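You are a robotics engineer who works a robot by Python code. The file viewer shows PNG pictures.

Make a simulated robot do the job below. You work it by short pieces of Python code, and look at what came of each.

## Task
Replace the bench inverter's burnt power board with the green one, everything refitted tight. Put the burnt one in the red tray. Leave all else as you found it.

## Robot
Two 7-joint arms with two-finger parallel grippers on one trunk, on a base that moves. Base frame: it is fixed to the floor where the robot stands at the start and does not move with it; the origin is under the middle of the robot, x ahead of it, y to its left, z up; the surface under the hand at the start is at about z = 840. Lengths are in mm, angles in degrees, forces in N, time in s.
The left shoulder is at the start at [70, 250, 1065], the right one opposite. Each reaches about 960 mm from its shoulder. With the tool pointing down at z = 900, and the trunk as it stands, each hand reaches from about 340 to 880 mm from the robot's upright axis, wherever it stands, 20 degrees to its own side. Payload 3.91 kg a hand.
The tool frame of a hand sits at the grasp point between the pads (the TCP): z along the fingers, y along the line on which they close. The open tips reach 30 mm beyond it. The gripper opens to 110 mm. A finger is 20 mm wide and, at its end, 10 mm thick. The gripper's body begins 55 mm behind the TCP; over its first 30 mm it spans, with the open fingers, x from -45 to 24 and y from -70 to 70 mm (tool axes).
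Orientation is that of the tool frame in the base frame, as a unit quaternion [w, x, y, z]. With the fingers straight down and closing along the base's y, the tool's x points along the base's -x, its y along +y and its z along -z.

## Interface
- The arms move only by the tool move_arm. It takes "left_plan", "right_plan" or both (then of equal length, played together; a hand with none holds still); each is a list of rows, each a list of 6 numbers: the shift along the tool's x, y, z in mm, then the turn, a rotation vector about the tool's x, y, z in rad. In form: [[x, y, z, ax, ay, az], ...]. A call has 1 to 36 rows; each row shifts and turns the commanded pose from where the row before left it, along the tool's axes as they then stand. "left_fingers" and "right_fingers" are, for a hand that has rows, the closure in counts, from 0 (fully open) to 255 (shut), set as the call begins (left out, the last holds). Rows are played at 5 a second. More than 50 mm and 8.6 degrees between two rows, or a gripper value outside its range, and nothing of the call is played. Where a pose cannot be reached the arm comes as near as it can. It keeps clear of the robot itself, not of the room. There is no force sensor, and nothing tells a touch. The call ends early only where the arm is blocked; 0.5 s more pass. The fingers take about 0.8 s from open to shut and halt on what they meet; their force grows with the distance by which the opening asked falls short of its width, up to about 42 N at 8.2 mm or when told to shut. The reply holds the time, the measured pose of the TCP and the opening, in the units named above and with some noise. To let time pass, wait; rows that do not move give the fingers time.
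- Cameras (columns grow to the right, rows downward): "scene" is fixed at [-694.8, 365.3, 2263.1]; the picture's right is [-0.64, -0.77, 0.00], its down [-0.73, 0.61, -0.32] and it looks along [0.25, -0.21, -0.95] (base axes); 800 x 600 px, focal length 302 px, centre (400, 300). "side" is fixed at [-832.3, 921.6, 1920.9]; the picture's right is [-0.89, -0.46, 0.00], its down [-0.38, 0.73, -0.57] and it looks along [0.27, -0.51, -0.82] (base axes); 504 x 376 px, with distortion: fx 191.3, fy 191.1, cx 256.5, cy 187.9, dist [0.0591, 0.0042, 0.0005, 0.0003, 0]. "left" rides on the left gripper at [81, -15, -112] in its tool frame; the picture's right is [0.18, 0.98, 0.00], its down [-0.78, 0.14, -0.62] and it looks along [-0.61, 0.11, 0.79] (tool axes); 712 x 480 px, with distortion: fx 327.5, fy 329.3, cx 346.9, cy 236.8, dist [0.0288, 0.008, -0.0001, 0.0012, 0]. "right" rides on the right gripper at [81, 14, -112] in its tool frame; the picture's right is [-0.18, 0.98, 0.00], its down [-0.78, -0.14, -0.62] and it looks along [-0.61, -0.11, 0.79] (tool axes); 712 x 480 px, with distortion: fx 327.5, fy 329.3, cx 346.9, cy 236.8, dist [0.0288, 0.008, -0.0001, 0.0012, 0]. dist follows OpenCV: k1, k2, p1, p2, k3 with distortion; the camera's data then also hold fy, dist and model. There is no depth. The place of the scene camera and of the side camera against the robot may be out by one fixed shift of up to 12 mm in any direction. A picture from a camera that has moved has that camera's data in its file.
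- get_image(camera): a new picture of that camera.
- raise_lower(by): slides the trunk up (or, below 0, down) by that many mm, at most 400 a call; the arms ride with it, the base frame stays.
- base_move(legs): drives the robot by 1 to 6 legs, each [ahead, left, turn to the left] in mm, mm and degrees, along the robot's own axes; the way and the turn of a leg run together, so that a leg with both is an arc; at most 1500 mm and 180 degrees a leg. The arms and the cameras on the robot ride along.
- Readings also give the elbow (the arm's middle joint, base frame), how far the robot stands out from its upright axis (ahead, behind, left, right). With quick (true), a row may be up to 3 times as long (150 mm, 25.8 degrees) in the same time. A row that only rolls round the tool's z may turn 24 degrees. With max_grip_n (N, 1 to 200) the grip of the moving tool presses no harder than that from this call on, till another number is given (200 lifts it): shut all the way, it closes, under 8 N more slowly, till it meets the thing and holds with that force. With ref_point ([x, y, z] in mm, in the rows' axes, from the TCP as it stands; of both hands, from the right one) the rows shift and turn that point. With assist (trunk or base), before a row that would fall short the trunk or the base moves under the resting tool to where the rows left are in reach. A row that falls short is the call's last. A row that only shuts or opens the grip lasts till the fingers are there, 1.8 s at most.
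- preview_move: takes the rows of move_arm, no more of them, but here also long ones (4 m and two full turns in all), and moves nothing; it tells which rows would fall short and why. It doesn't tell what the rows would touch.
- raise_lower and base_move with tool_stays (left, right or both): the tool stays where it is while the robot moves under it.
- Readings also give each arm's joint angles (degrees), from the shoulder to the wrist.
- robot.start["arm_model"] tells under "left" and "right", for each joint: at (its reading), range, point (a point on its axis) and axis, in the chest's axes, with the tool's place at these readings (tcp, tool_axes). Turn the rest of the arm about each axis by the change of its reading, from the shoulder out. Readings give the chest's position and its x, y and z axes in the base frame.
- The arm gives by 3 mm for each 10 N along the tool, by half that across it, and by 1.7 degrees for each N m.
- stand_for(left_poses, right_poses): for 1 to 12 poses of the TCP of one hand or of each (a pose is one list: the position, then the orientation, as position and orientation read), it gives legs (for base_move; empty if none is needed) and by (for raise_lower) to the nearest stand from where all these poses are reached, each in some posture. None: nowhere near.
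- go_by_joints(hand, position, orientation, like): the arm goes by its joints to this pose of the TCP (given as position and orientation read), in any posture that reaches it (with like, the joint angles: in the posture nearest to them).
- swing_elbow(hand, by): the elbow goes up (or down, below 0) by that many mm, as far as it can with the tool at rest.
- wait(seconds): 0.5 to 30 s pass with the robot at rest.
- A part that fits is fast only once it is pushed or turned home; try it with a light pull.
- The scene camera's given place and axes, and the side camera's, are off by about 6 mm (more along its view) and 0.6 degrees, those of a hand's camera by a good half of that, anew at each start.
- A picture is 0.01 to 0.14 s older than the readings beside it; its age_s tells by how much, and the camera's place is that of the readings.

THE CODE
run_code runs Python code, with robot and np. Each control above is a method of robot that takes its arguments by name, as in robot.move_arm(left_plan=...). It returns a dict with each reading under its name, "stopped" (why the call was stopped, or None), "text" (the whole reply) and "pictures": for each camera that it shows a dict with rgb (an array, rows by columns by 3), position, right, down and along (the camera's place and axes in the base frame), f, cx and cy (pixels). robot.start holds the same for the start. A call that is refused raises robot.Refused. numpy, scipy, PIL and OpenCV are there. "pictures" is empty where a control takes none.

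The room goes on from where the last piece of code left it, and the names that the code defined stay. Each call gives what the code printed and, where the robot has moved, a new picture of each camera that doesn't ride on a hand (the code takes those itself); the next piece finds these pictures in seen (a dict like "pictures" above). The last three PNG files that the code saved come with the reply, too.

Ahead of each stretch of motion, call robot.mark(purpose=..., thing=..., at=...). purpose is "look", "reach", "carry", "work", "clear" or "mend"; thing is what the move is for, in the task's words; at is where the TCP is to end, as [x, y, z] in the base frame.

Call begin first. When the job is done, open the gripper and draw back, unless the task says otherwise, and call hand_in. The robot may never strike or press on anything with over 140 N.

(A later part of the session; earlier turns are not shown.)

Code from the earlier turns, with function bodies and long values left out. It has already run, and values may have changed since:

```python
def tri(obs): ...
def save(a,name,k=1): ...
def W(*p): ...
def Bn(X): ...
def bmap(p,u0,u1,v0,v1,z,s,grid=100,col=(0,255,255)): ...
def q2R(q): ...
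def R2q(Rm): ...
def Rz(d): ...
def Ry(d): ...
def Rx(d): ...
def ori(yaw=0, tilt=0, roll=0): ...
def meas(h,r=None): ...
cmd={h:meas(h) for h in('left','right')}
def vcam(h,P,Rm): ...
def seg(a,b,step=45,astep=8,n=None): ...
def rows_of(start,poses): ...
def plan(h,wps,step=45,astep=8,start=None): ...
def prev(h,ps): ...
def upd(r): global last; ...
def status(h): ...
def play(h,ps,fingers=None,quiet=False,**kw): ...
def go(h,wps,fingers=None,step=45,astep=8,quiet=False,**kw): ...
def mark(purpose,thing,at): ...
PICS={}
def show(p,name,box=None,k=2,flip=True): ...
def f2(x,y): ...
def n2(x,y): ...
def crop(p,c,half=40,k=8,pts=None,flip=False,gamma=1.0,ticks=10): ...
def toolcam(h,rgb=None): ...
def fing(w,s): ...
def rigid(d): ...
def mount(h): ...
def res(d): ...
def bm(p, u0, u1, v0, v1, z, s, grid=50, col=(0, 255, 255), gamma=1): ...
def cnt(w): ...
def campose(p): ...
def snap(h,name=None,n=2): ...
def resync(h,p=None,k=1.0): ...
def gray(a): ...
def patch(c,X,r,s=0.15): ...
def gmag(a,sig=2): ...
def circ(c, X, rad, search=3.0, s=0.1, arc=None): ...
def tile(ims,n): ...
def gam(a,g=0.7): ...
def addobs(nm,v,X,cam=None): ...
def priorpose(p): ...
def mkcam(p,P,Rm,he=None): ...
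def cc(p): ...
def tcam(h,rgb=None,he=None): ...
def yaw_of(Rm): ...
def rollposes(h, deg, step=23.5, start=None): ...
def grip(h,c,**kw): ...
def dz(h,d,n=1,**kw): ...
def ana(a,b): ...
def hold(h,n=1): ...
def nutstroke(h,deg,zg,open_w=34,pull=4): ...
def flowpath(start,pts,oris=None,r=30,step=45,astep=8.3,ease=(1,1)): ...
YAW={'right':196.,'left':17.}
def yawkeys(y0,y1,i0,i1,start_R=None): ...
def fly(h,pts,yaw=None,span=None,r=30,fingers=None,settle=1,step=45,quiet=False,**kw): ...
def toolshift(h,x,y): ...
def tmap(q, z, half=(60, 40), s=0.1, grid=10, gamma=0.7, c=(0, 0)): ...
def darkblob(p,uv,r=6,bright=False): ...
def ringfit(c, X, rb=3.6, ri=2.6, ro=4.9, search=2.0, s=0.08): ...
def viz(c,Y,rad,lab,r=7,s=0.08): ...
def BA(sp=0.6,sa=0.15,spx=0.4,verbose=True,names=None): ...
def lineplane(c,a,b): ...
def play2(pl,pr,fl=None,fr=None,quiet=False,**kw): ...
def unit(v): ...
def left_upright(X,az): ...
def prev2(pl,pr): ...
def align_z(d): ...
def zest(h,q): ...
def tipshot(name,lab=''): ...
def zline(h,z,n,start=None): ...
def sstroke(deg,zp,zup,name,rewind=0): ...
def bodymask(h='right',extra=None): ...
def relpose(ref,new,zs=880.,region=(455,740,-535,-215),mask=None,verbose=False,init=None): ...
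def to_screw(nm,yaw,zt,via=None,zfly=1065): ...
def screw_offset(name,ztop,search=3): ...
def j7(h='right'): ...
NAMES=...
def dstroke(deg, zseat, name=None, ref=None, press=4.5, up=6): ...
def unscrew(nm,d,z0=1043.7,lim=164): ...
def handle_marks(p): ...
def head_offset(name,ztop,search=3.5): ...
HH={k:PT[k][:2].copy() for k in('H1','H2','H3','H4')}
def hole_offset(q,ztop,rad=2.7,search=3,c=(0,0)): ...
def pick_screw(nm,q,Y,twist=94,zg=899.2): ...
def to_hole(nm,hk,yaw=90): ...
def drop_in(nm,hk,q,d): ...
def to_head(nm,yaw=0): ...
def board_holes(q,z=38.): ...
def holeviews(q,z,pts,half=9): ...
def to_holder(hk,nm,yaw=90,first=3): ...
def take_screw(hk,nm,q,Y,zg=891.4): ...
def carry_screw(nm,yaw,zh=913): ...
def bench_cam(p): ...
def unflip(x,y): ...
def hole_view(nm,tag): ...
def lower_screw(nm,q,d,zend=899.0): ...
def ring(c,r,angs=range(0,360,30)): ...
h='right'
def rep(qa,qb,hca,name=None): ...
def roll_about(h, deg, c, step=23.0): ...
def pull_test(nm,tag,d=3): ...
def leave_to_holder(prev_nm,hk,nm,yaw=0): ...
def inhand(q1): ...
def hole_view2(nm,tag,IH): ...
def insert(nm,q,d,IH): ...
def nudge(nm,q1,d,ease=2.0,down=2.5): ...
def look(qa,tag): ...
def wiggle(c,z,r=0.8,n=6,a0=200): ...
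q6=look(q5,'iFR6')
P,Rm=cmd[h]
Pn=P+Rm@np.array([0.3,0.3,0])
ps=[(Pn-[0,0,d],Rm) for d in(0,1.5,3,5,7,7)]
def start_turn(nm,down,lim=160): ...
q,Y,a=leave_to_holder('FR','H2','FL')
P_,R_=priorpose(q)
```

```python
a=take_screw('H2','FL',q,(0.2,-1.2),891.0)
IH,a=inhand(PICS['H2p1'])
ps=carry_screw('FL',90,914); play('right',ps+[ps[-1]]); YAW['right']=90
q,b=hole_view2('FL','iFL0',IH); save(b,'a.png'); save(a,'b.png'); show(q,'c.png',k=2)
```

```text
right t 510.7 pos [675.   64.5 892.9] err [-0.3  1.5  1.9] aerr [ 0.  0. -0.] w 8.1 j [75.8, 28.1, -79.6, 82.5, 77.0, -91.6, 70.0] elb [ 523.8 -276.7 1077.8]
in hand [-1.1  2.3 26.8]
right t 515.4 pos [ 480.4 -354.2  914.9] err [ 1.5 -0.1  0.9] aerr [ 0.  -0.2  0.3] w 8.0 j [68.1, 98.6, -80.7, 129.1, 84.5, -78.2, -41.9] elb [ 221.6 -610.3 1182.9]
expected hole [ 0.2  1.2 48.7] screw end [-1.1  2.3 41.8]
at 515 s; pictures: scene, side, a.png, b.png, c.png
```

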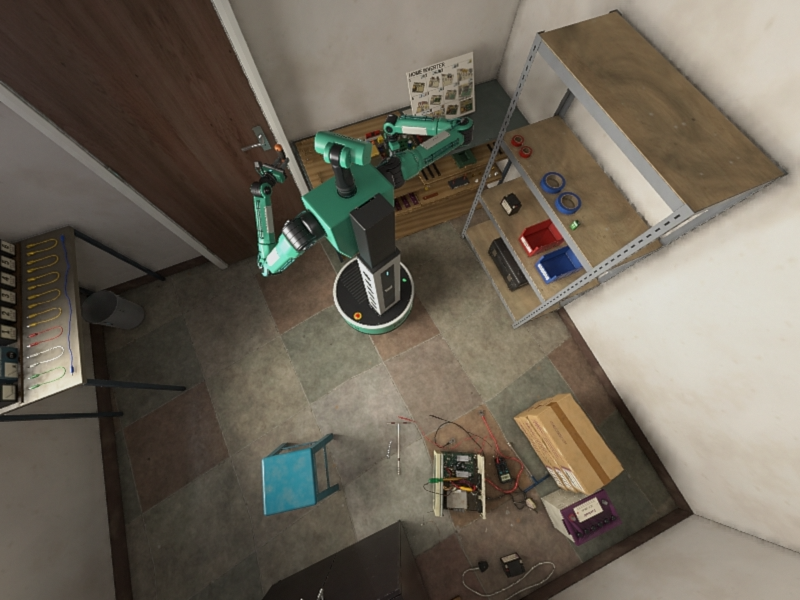

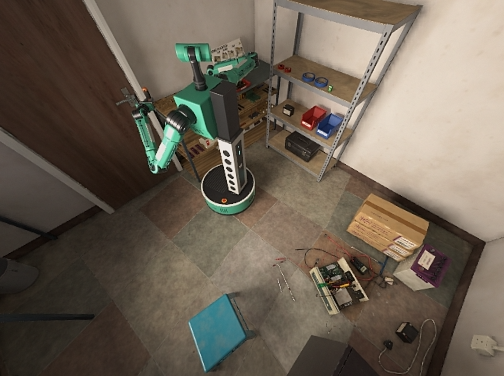

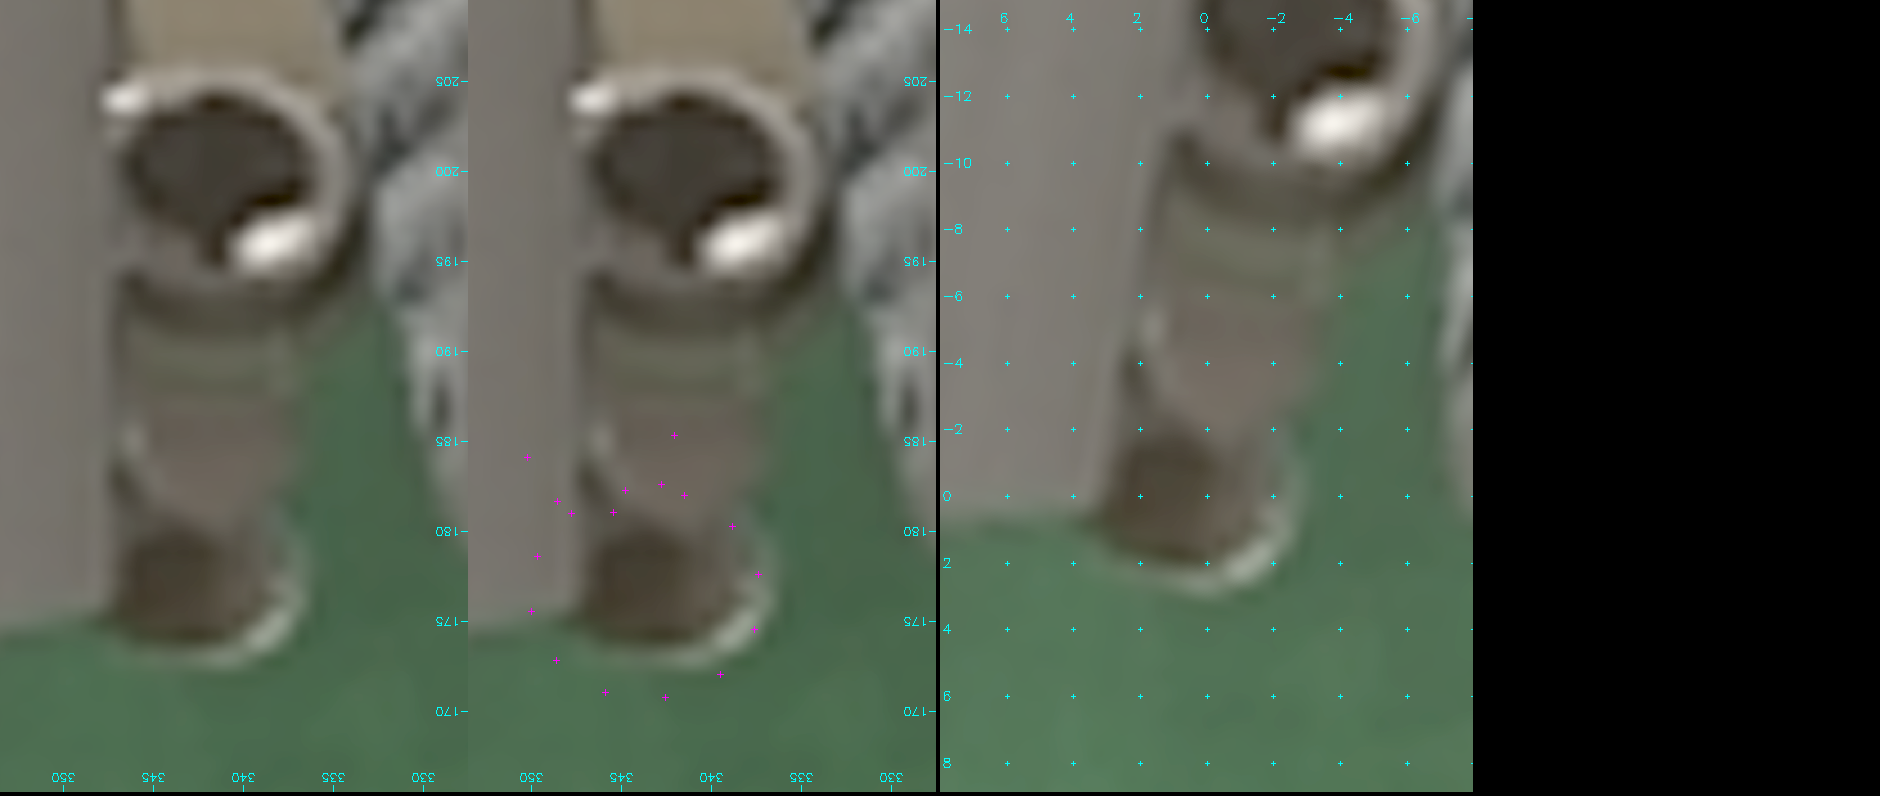

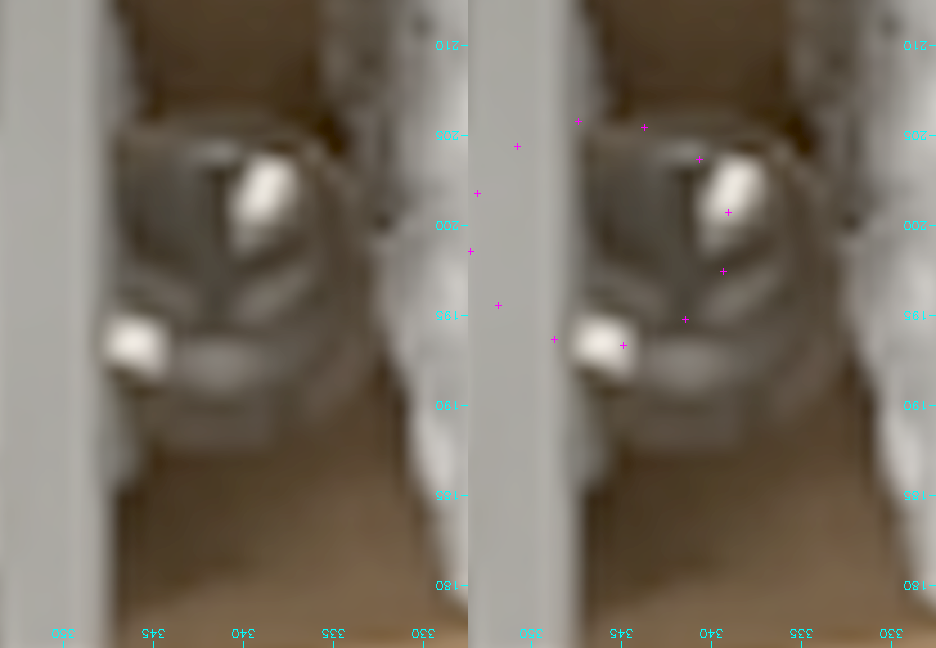

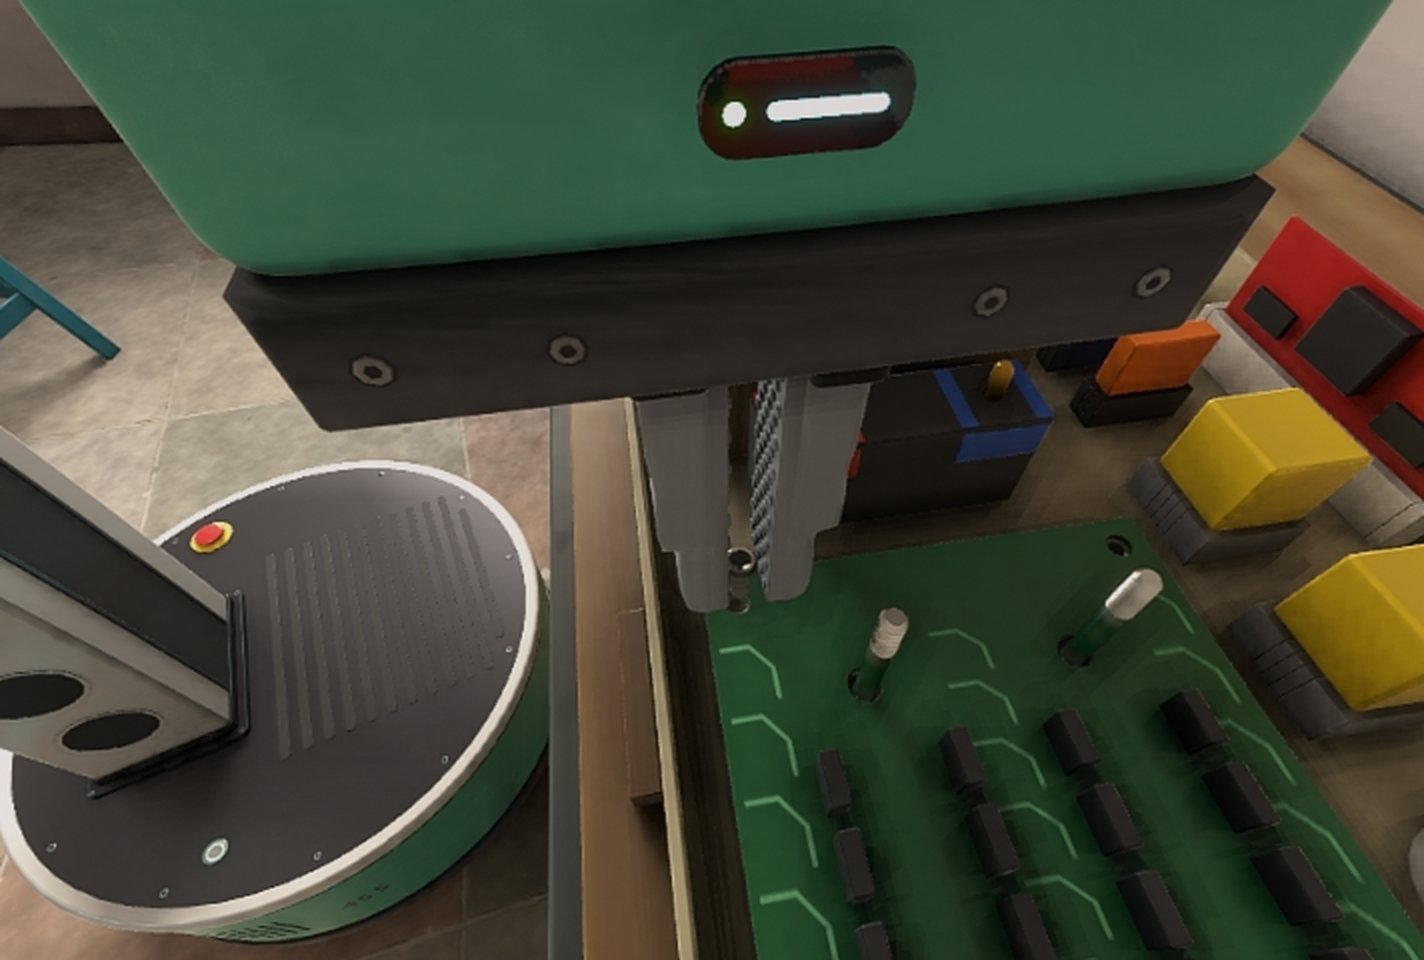

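```python
def go_in(nm,q,d,gap):
    P,Rm=cmd[h]; Pn=P+Rm@np.array([d[0],d[1],0]); D=gap+4.5
    ps=[(Pn-[0,0,x],Rm) for x in(max(gap-3,0),gap-1,gap+1,gap+3,D,D)]
    play(h,ps); q1=snap(h,'i'+nm+'1',4); P0,R0_=priorpose(q); P1,R1=relpose(q,q1,zs=866.5); got=R0_.T@(P1-P0); print('moved',np.round(got,2),'asked',D)
    save(np.hstack([tmap(x,zz-866.5,(12,9),0.03,grid=2,gamma=0.5,c=(-2,0)) for x,zz in((q,P0[2]),(q1,P1[2]))]),'b.png')
    return q1,got[2]-gap
q1,depth=go_in('FL',q,(0.1,0.2),6.2)
if depth>2.3:
    mark('work',NAMES['FL'],cmd[h][0]-[0,0,4]); up=start_turn('FL',7.9-depth+0.8)
```

```text
right t 516.7 pos [ 479.7 -353.3  907.7] err [1.  0.9 4.4] aerr [-0.1 -0.3  0.2] w 8.0 j [67.3, 98.4, -81.3, 129.0, 83.4, -77.1, -41.6] elb [ 224.4 -610.8 1183. ]
moved [-0.5 -0.1  7.8] asked 10.7
at 517 s; pictures: scene, side, b.png
```

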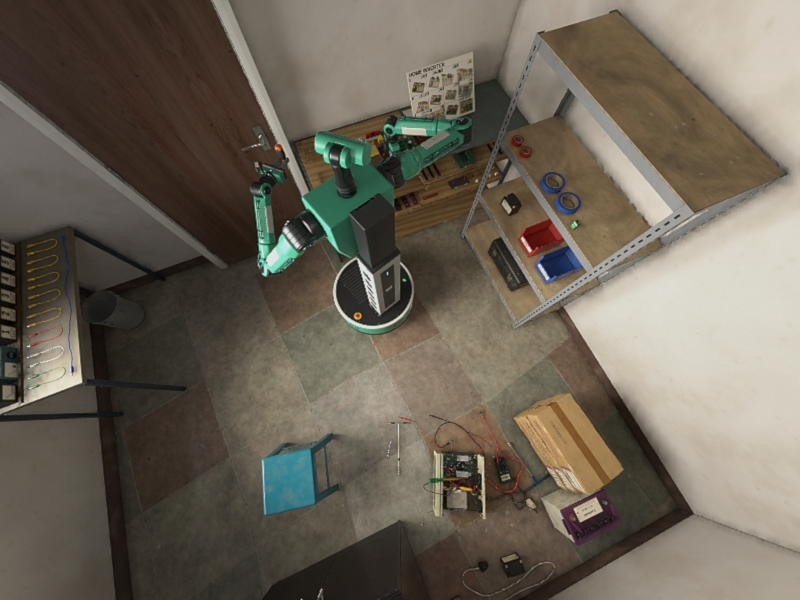

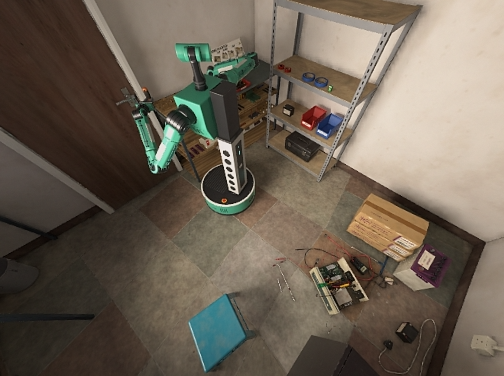

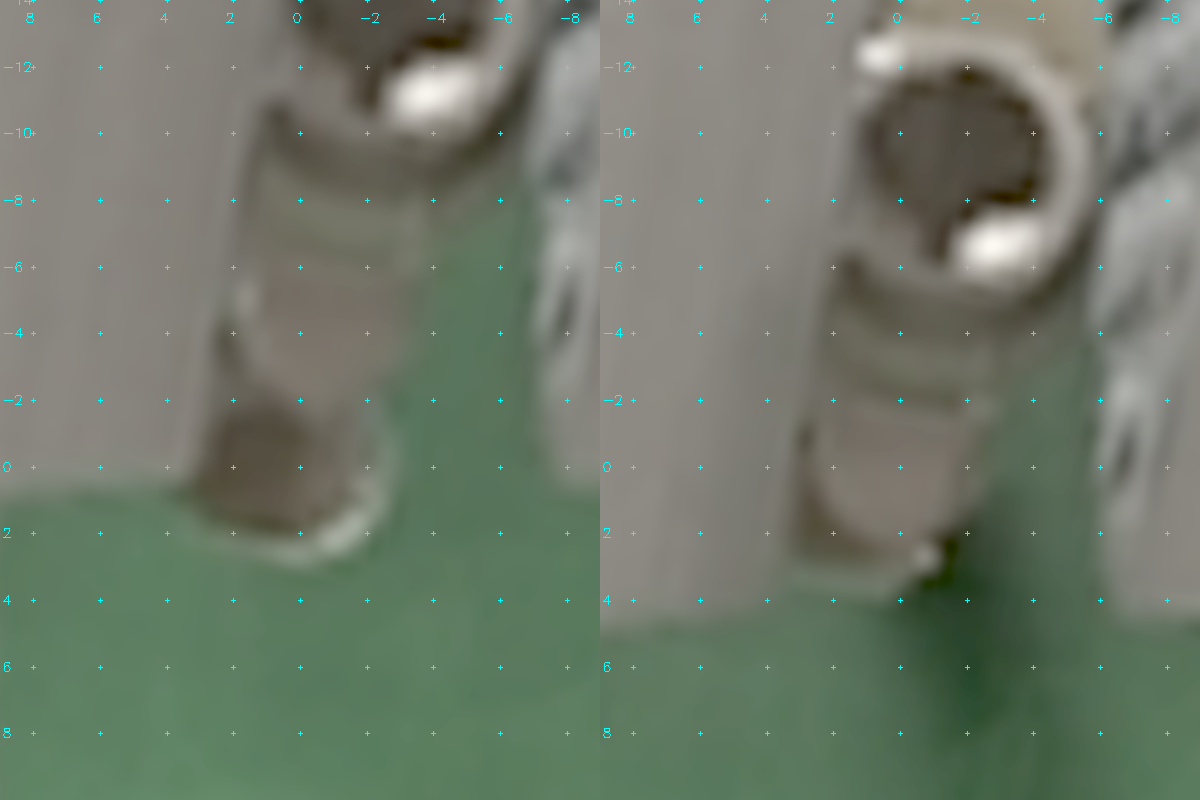

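```python
P,Rm=cmd[h]
ps=[(P+Rm@np.array([0.7*k/3,1.1*k/3,0]),Rm) for k in(1,2,3,3)]
play(h,ps); q2=look(q1,'iFL2')
```

```text
right t 517.6 pos [ 479.7 -353.3  907.7] err [2.1 1.6 4.4] aerr [ 0.1 -0.4  0.3] w 8.0 j [67.3, 98.6, -81.3, 129.0, 83.5, -76.9, -41.8] elb [ 222.8 -611.5 1181.5]
moved [0.  0.1 0.1] prior z 907.82 cmd z 903.3
at 518 s; pictures: scene, side, a.png
```

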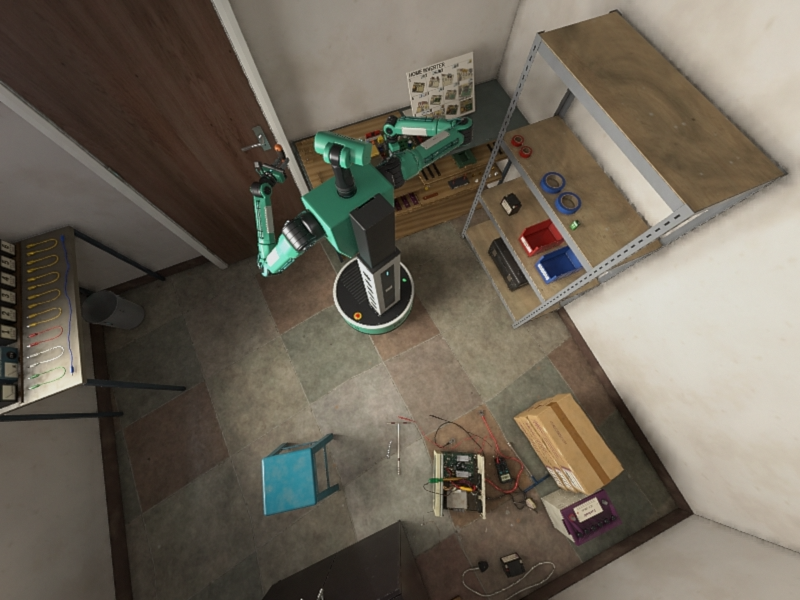

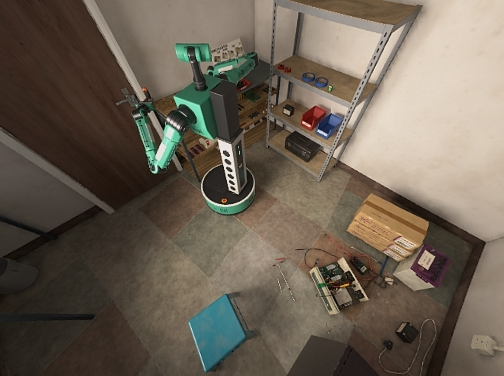

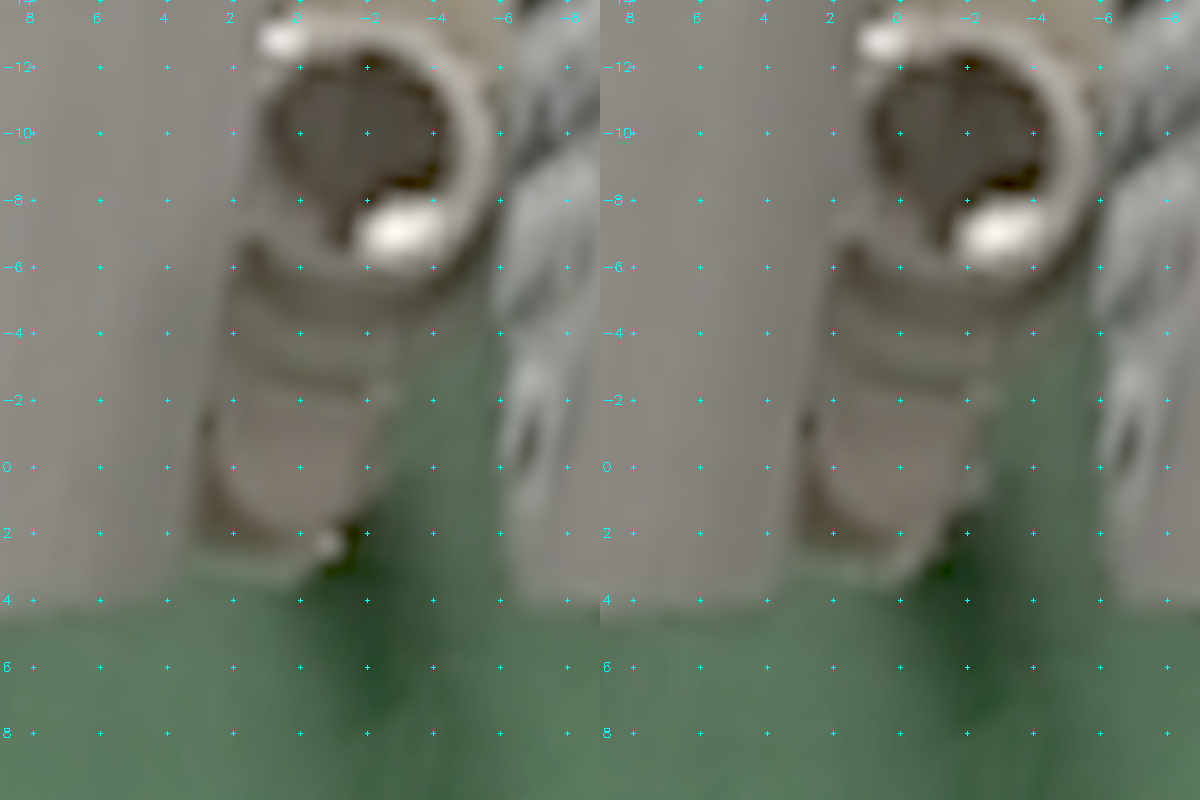

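```python
P,Rm=cmd[h]; Pn=P+Rm@np.array([-0.3,0,0])
ps=[(Pn+[0,0,d],Rm) for d in(1.2,2.2,2.2,1.0,0,0)]
play(h,ps); q3=look(q2,'iFL3')
```

```text
right t 518.9 pos [ 477.9 -355.   904.6] err [ 0.3 -0.4  1.3] aerr [ 0.  -0.2  0.3] w 8.0 j [67.0, 98.6, -81.5, 129.1, 83.3, -76.7, -41.7] elb [ 222.8 -611.5 1181.5]
moved [1.  1.4 3.3] prior z 905.01 cmd z 903.3
at 519 s; pictures: scene, side, a.png
```

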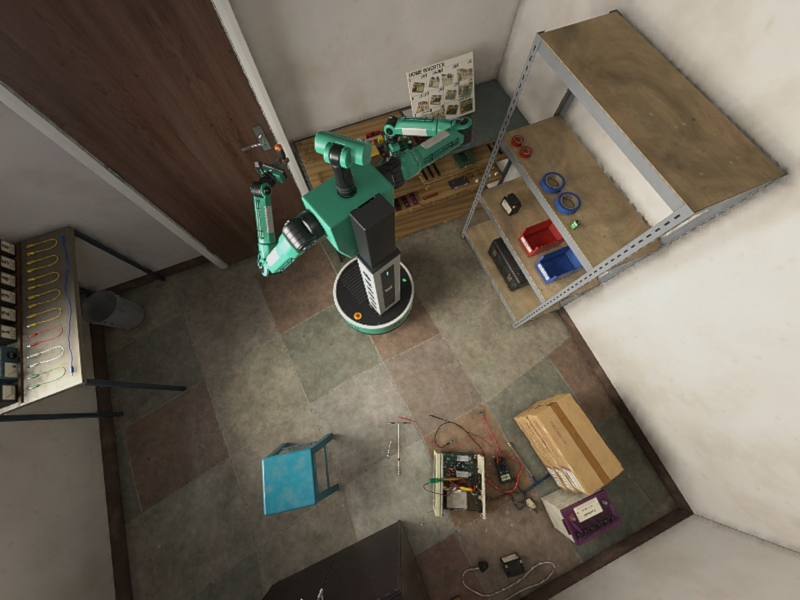

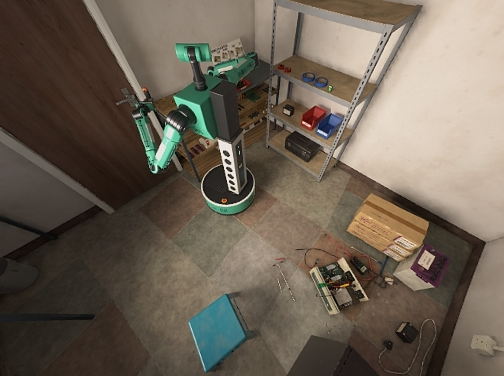

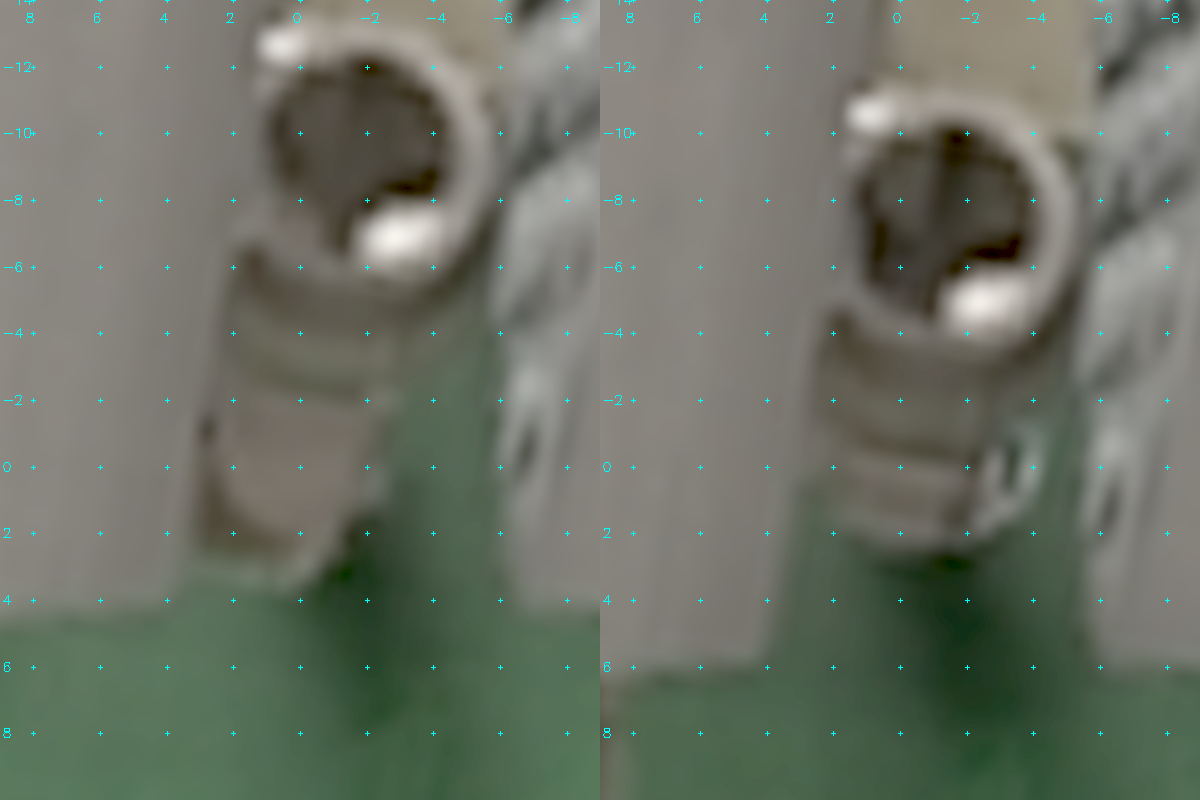

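```python
mark('work',NAMES['FL'],cmd[h][0]-[0,0,5])
def start_turn(nm,down,lim=160,d=(0,0),maxdeg=235):
    P,Rm=cmd[h]; ps=[(P+Rm@np.array([d[0]*k/2,d[1]*k/2,down*k/2]),Rm) for k in(1,2,2)]
    play(h,ps,quiet=True); qq=snap(h,'i'+nm+'s',3); z=priorpose(qq)[0][2]; print('seated z',round(z,1))
    if z>902.6: return None
    deg=-min(lim-j7(),maxdeg); ps=rollposes(h,deg); play(h,ps+[ps[-1]]); YAW[h]+=deg
    up,b=pull_test(nm,'t'+nm,3.5); save(b,'a.png'); print('z',priorpose(PICS['t'+nm+'a'])[0][2]); return up
up=start_turn('FL',5.0,d=(-0.3,-0.4))
```

```text
seated z 902.0
right t 521.9 pos [ 478.5 -354.2  902. ] err [0.5 0.1 3.7] aerr [0.  0.2 0.2] w 8.0 j [66.2, 98.2, -81.3, 128.7, 83.3, -76.4, 159.7] elb [ 225.6 -610.3 1182.6]
pull 3.5 rose -0.07
z 901.2963727178028
at 523 s; pictures: scene, side, a.png
```

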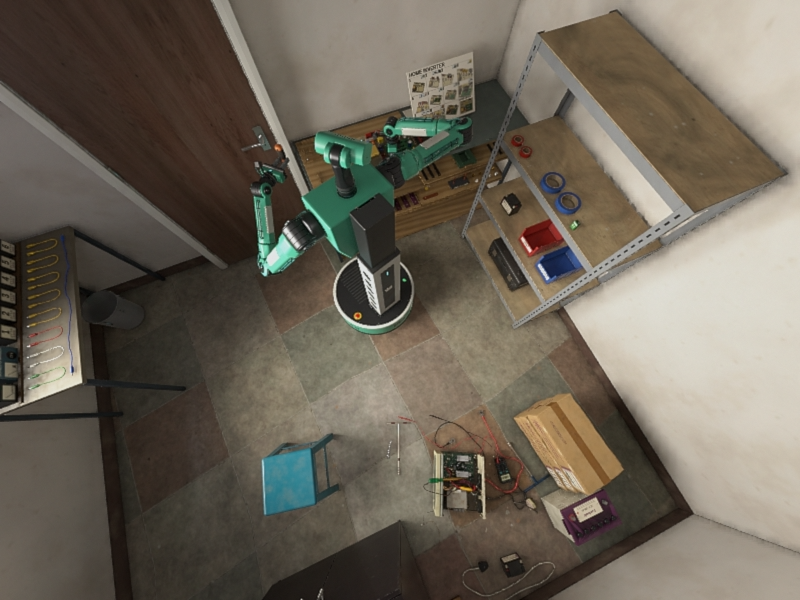

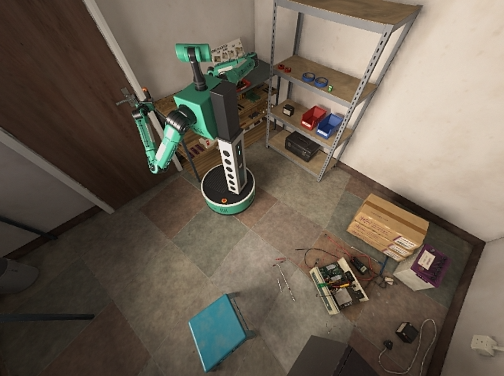

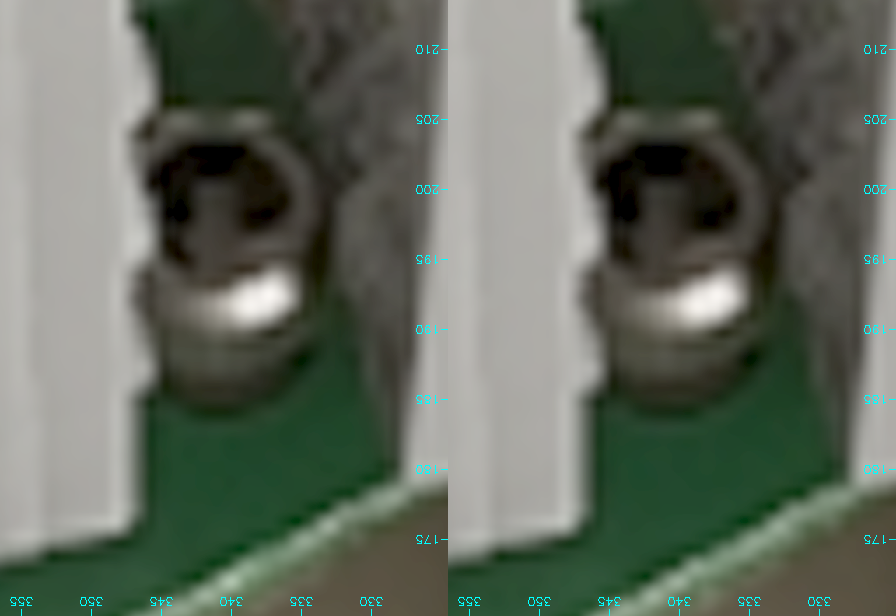

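```python
q,Y,a=leave_to_holder('FL','H1','BL'); save(a,'a.png')
P_,R_=priorpose(q); print(P_, 'expected',R_.T@(np.array([*HH['H1'],865.3])-P_))
```

```text
right t 528.2 pos [675.6 106.6 905.3] err [-0.1  2.3  1.3] aerr [ 0.1 -0.1  0.3] w 13.9 j [79.0, 22.7, -82.8, 77.6, 79.4, -90.3, 70.9] elb [ 532.  -239.7 1097.6]
H1p0 head in tool [ 0.5 -2.7 40.4]
[675.  106.3 905.7] expected [-0.6 -2.2 40.4]
at 528 s; pictures: scene, side, a.png
```

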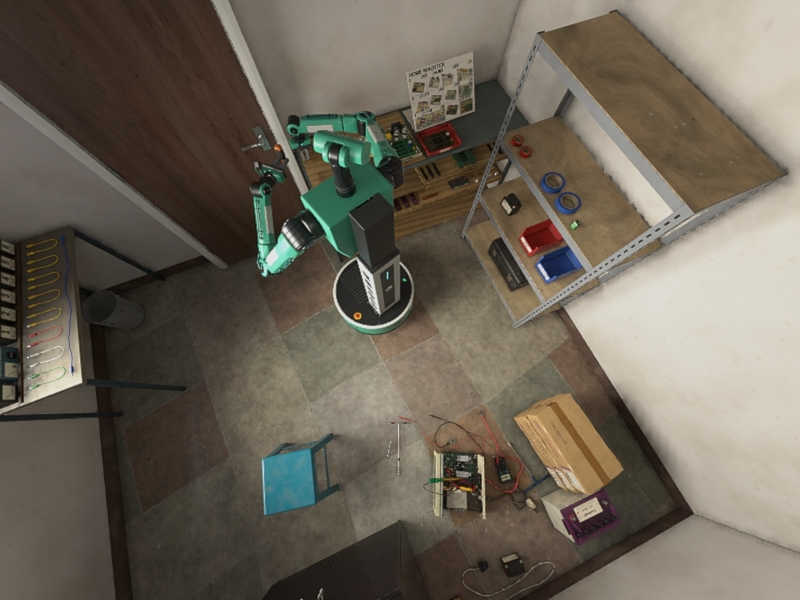

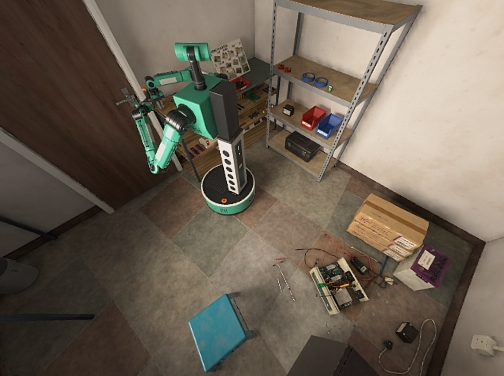

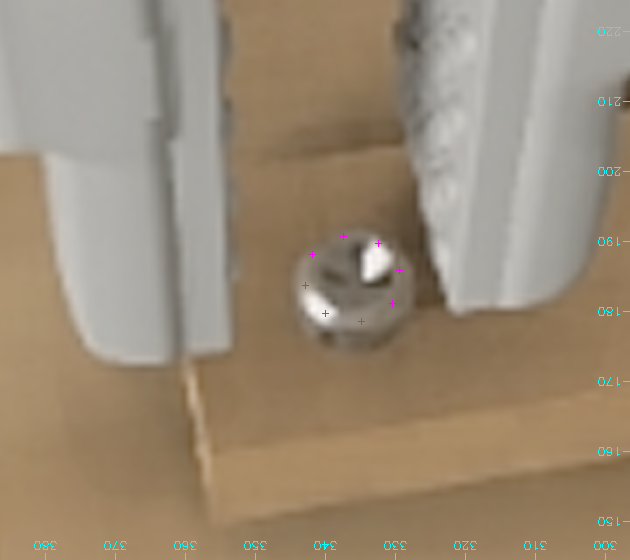

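```python
a=take_screw('H1','BL',q,(0.4,-3.1),891.0)
IH=np.array([0,0.3,priorpose(PICS['H1p1'])[0][2]-865.3]); print(IH)
ps=carry_screw('BL',90,912.5); play('right',ps+[ps[-1]]); YAW['right']=90
q,b=hole_view2('BL','iBL0',IH); save(b,'a.png')
ims=[]
for k in ['iFR6','iFR1','iFL0','iFL2','iFL3','iBL0']:
    ims.append(crop(PICS[k],(341,188),(10,20),15,gamma=0.6,ticks=5)[::-1,::-1]); print(k,priorpose(PICS[k])[0][2])
save(np.hstack(ims),'b.png')
```

```text
right t 530.0 pos [675.7 103.5 892.2] err [1.  0.6 1.2] aerr [-0.   0.1 -0.2] w 7.7 j [79.3, 22.9, -84.6, 77.4, 80.2, -88.9, 71.3] elb [ 532.3 -238.8 1095.8]
[ 0.   0.3 27.3]
right t 535.1 pos [ 590.  -354.8  912.9] err [-0.8 -0.7  0.4] aerr [-0.1  0.2 -0.4] w 7.7 j [73.9, 86.0, -81.8, 110.8, 86.1, -83.1, -47.6] elb [ 299.7 -586.6 1150.5]
expected hole [-0.6 -1.1 46.4] screw end [ 0.   0.3 42.3]
iFR6 910.8427624019614
iFR1 905.8499849406543
iFL0 915.199723895118
iFL2 907.8145917841046
iFL3 905.0157919786045
iBL0 912.8895778580711
at 535 s; pictures: scene, side, a.png, b.png
```

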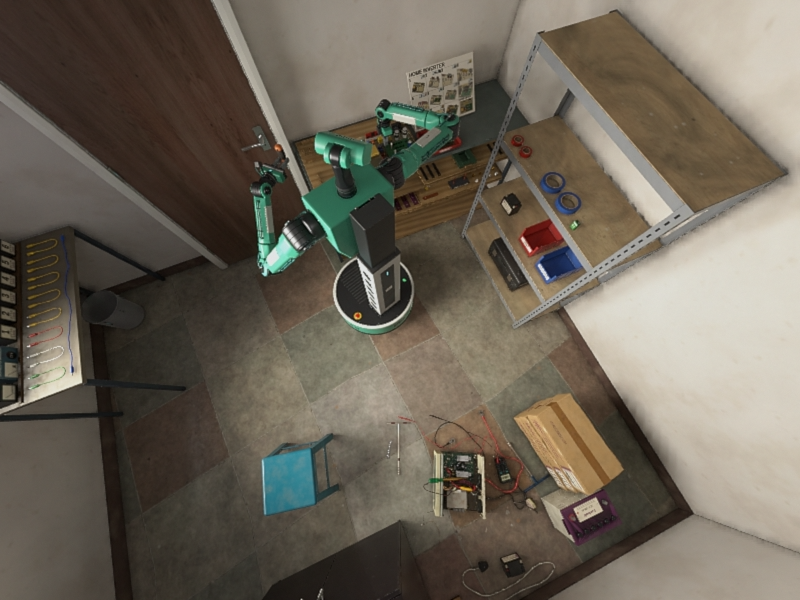

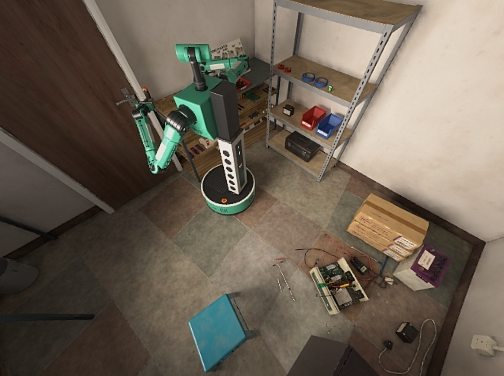

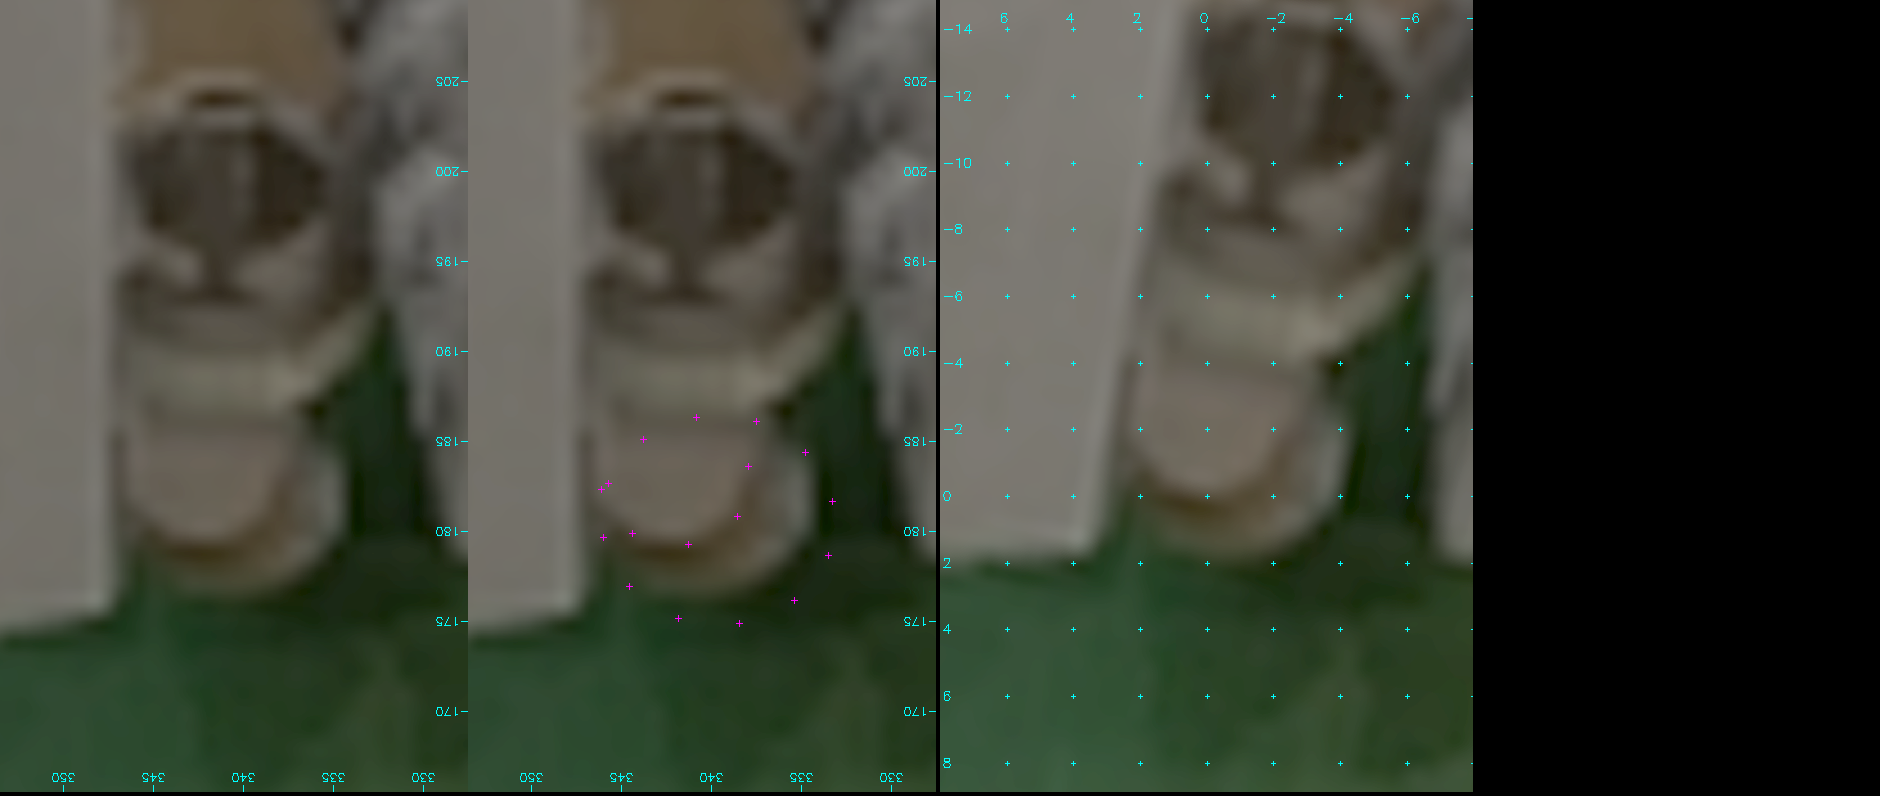

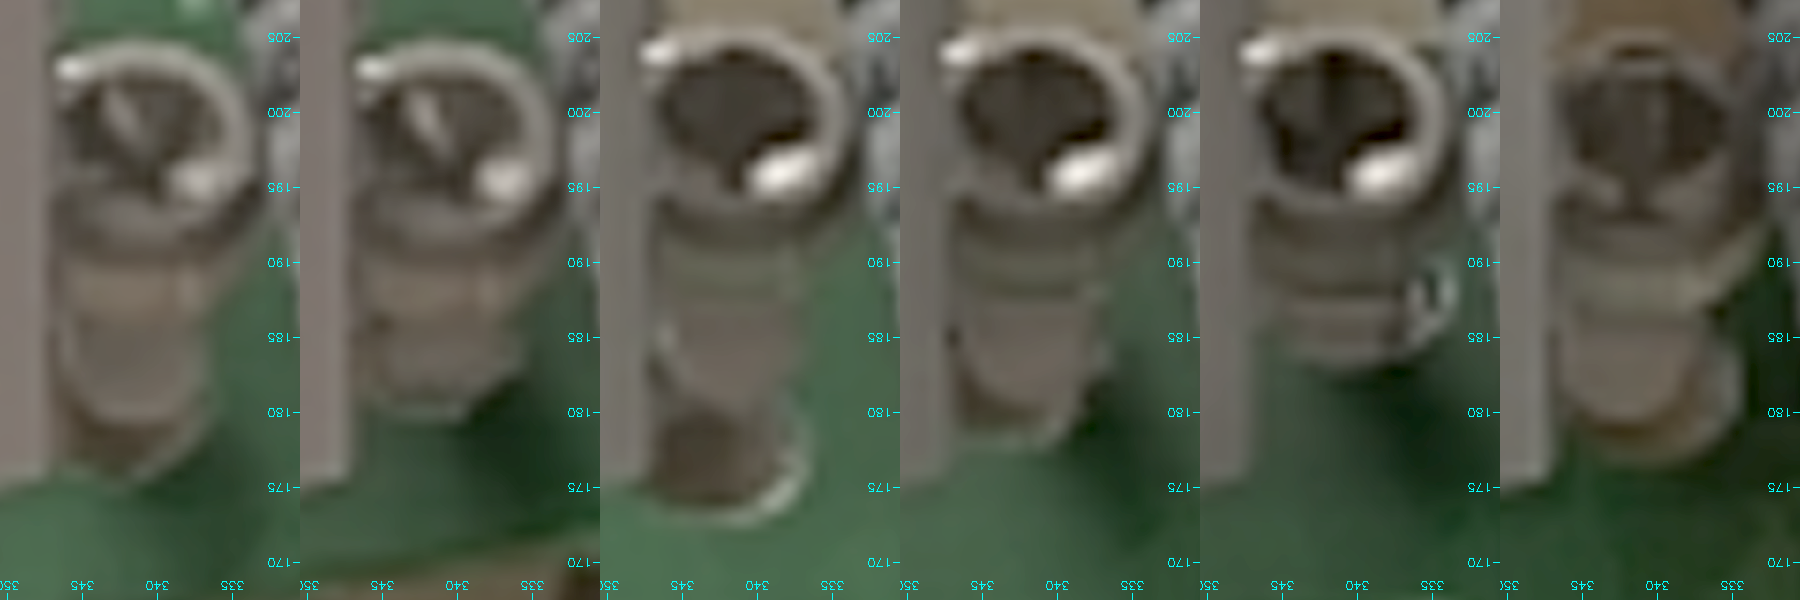

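```python
q1,depth=go_in('BL',q,(-0.8,-0.85),4.0)
if depth>2.6:
    mark('work',NAMES['BL'],cmd[h][0]-[0,0,4]); up=start_turn('BL',7.2-depth+0.8)
```

```text
right t 536.5 pos [ 591.7 -353.2  904.5] err [0.1 0.1 0.5] aerr [-0.1  0.2 -0.4] w 7.7 j [73.1, 85.5, -82.2, 110.5, 85.5, -82.1, -47.4] elb [ 302.4 -585.2 1151.9]
moved [-2.3 -0.7  9. ] asked 8.5
seated z 901.3
right t 539.5 pos [ 592.2 -354.   900.7] err [ 0.5 -0.7 -0.3] aerr [ 0.   0.  -0.2] w 7.7 j [66.8, 85.3, -76.9, 110.2, 84.7, -81.2, 159.8] elb [ 301.5 -583.8 1151.8]
pull 3.5 rose -0.14
z 901.0799722322943
at 540 s; pictures: scene, side, b.png, a.png
```

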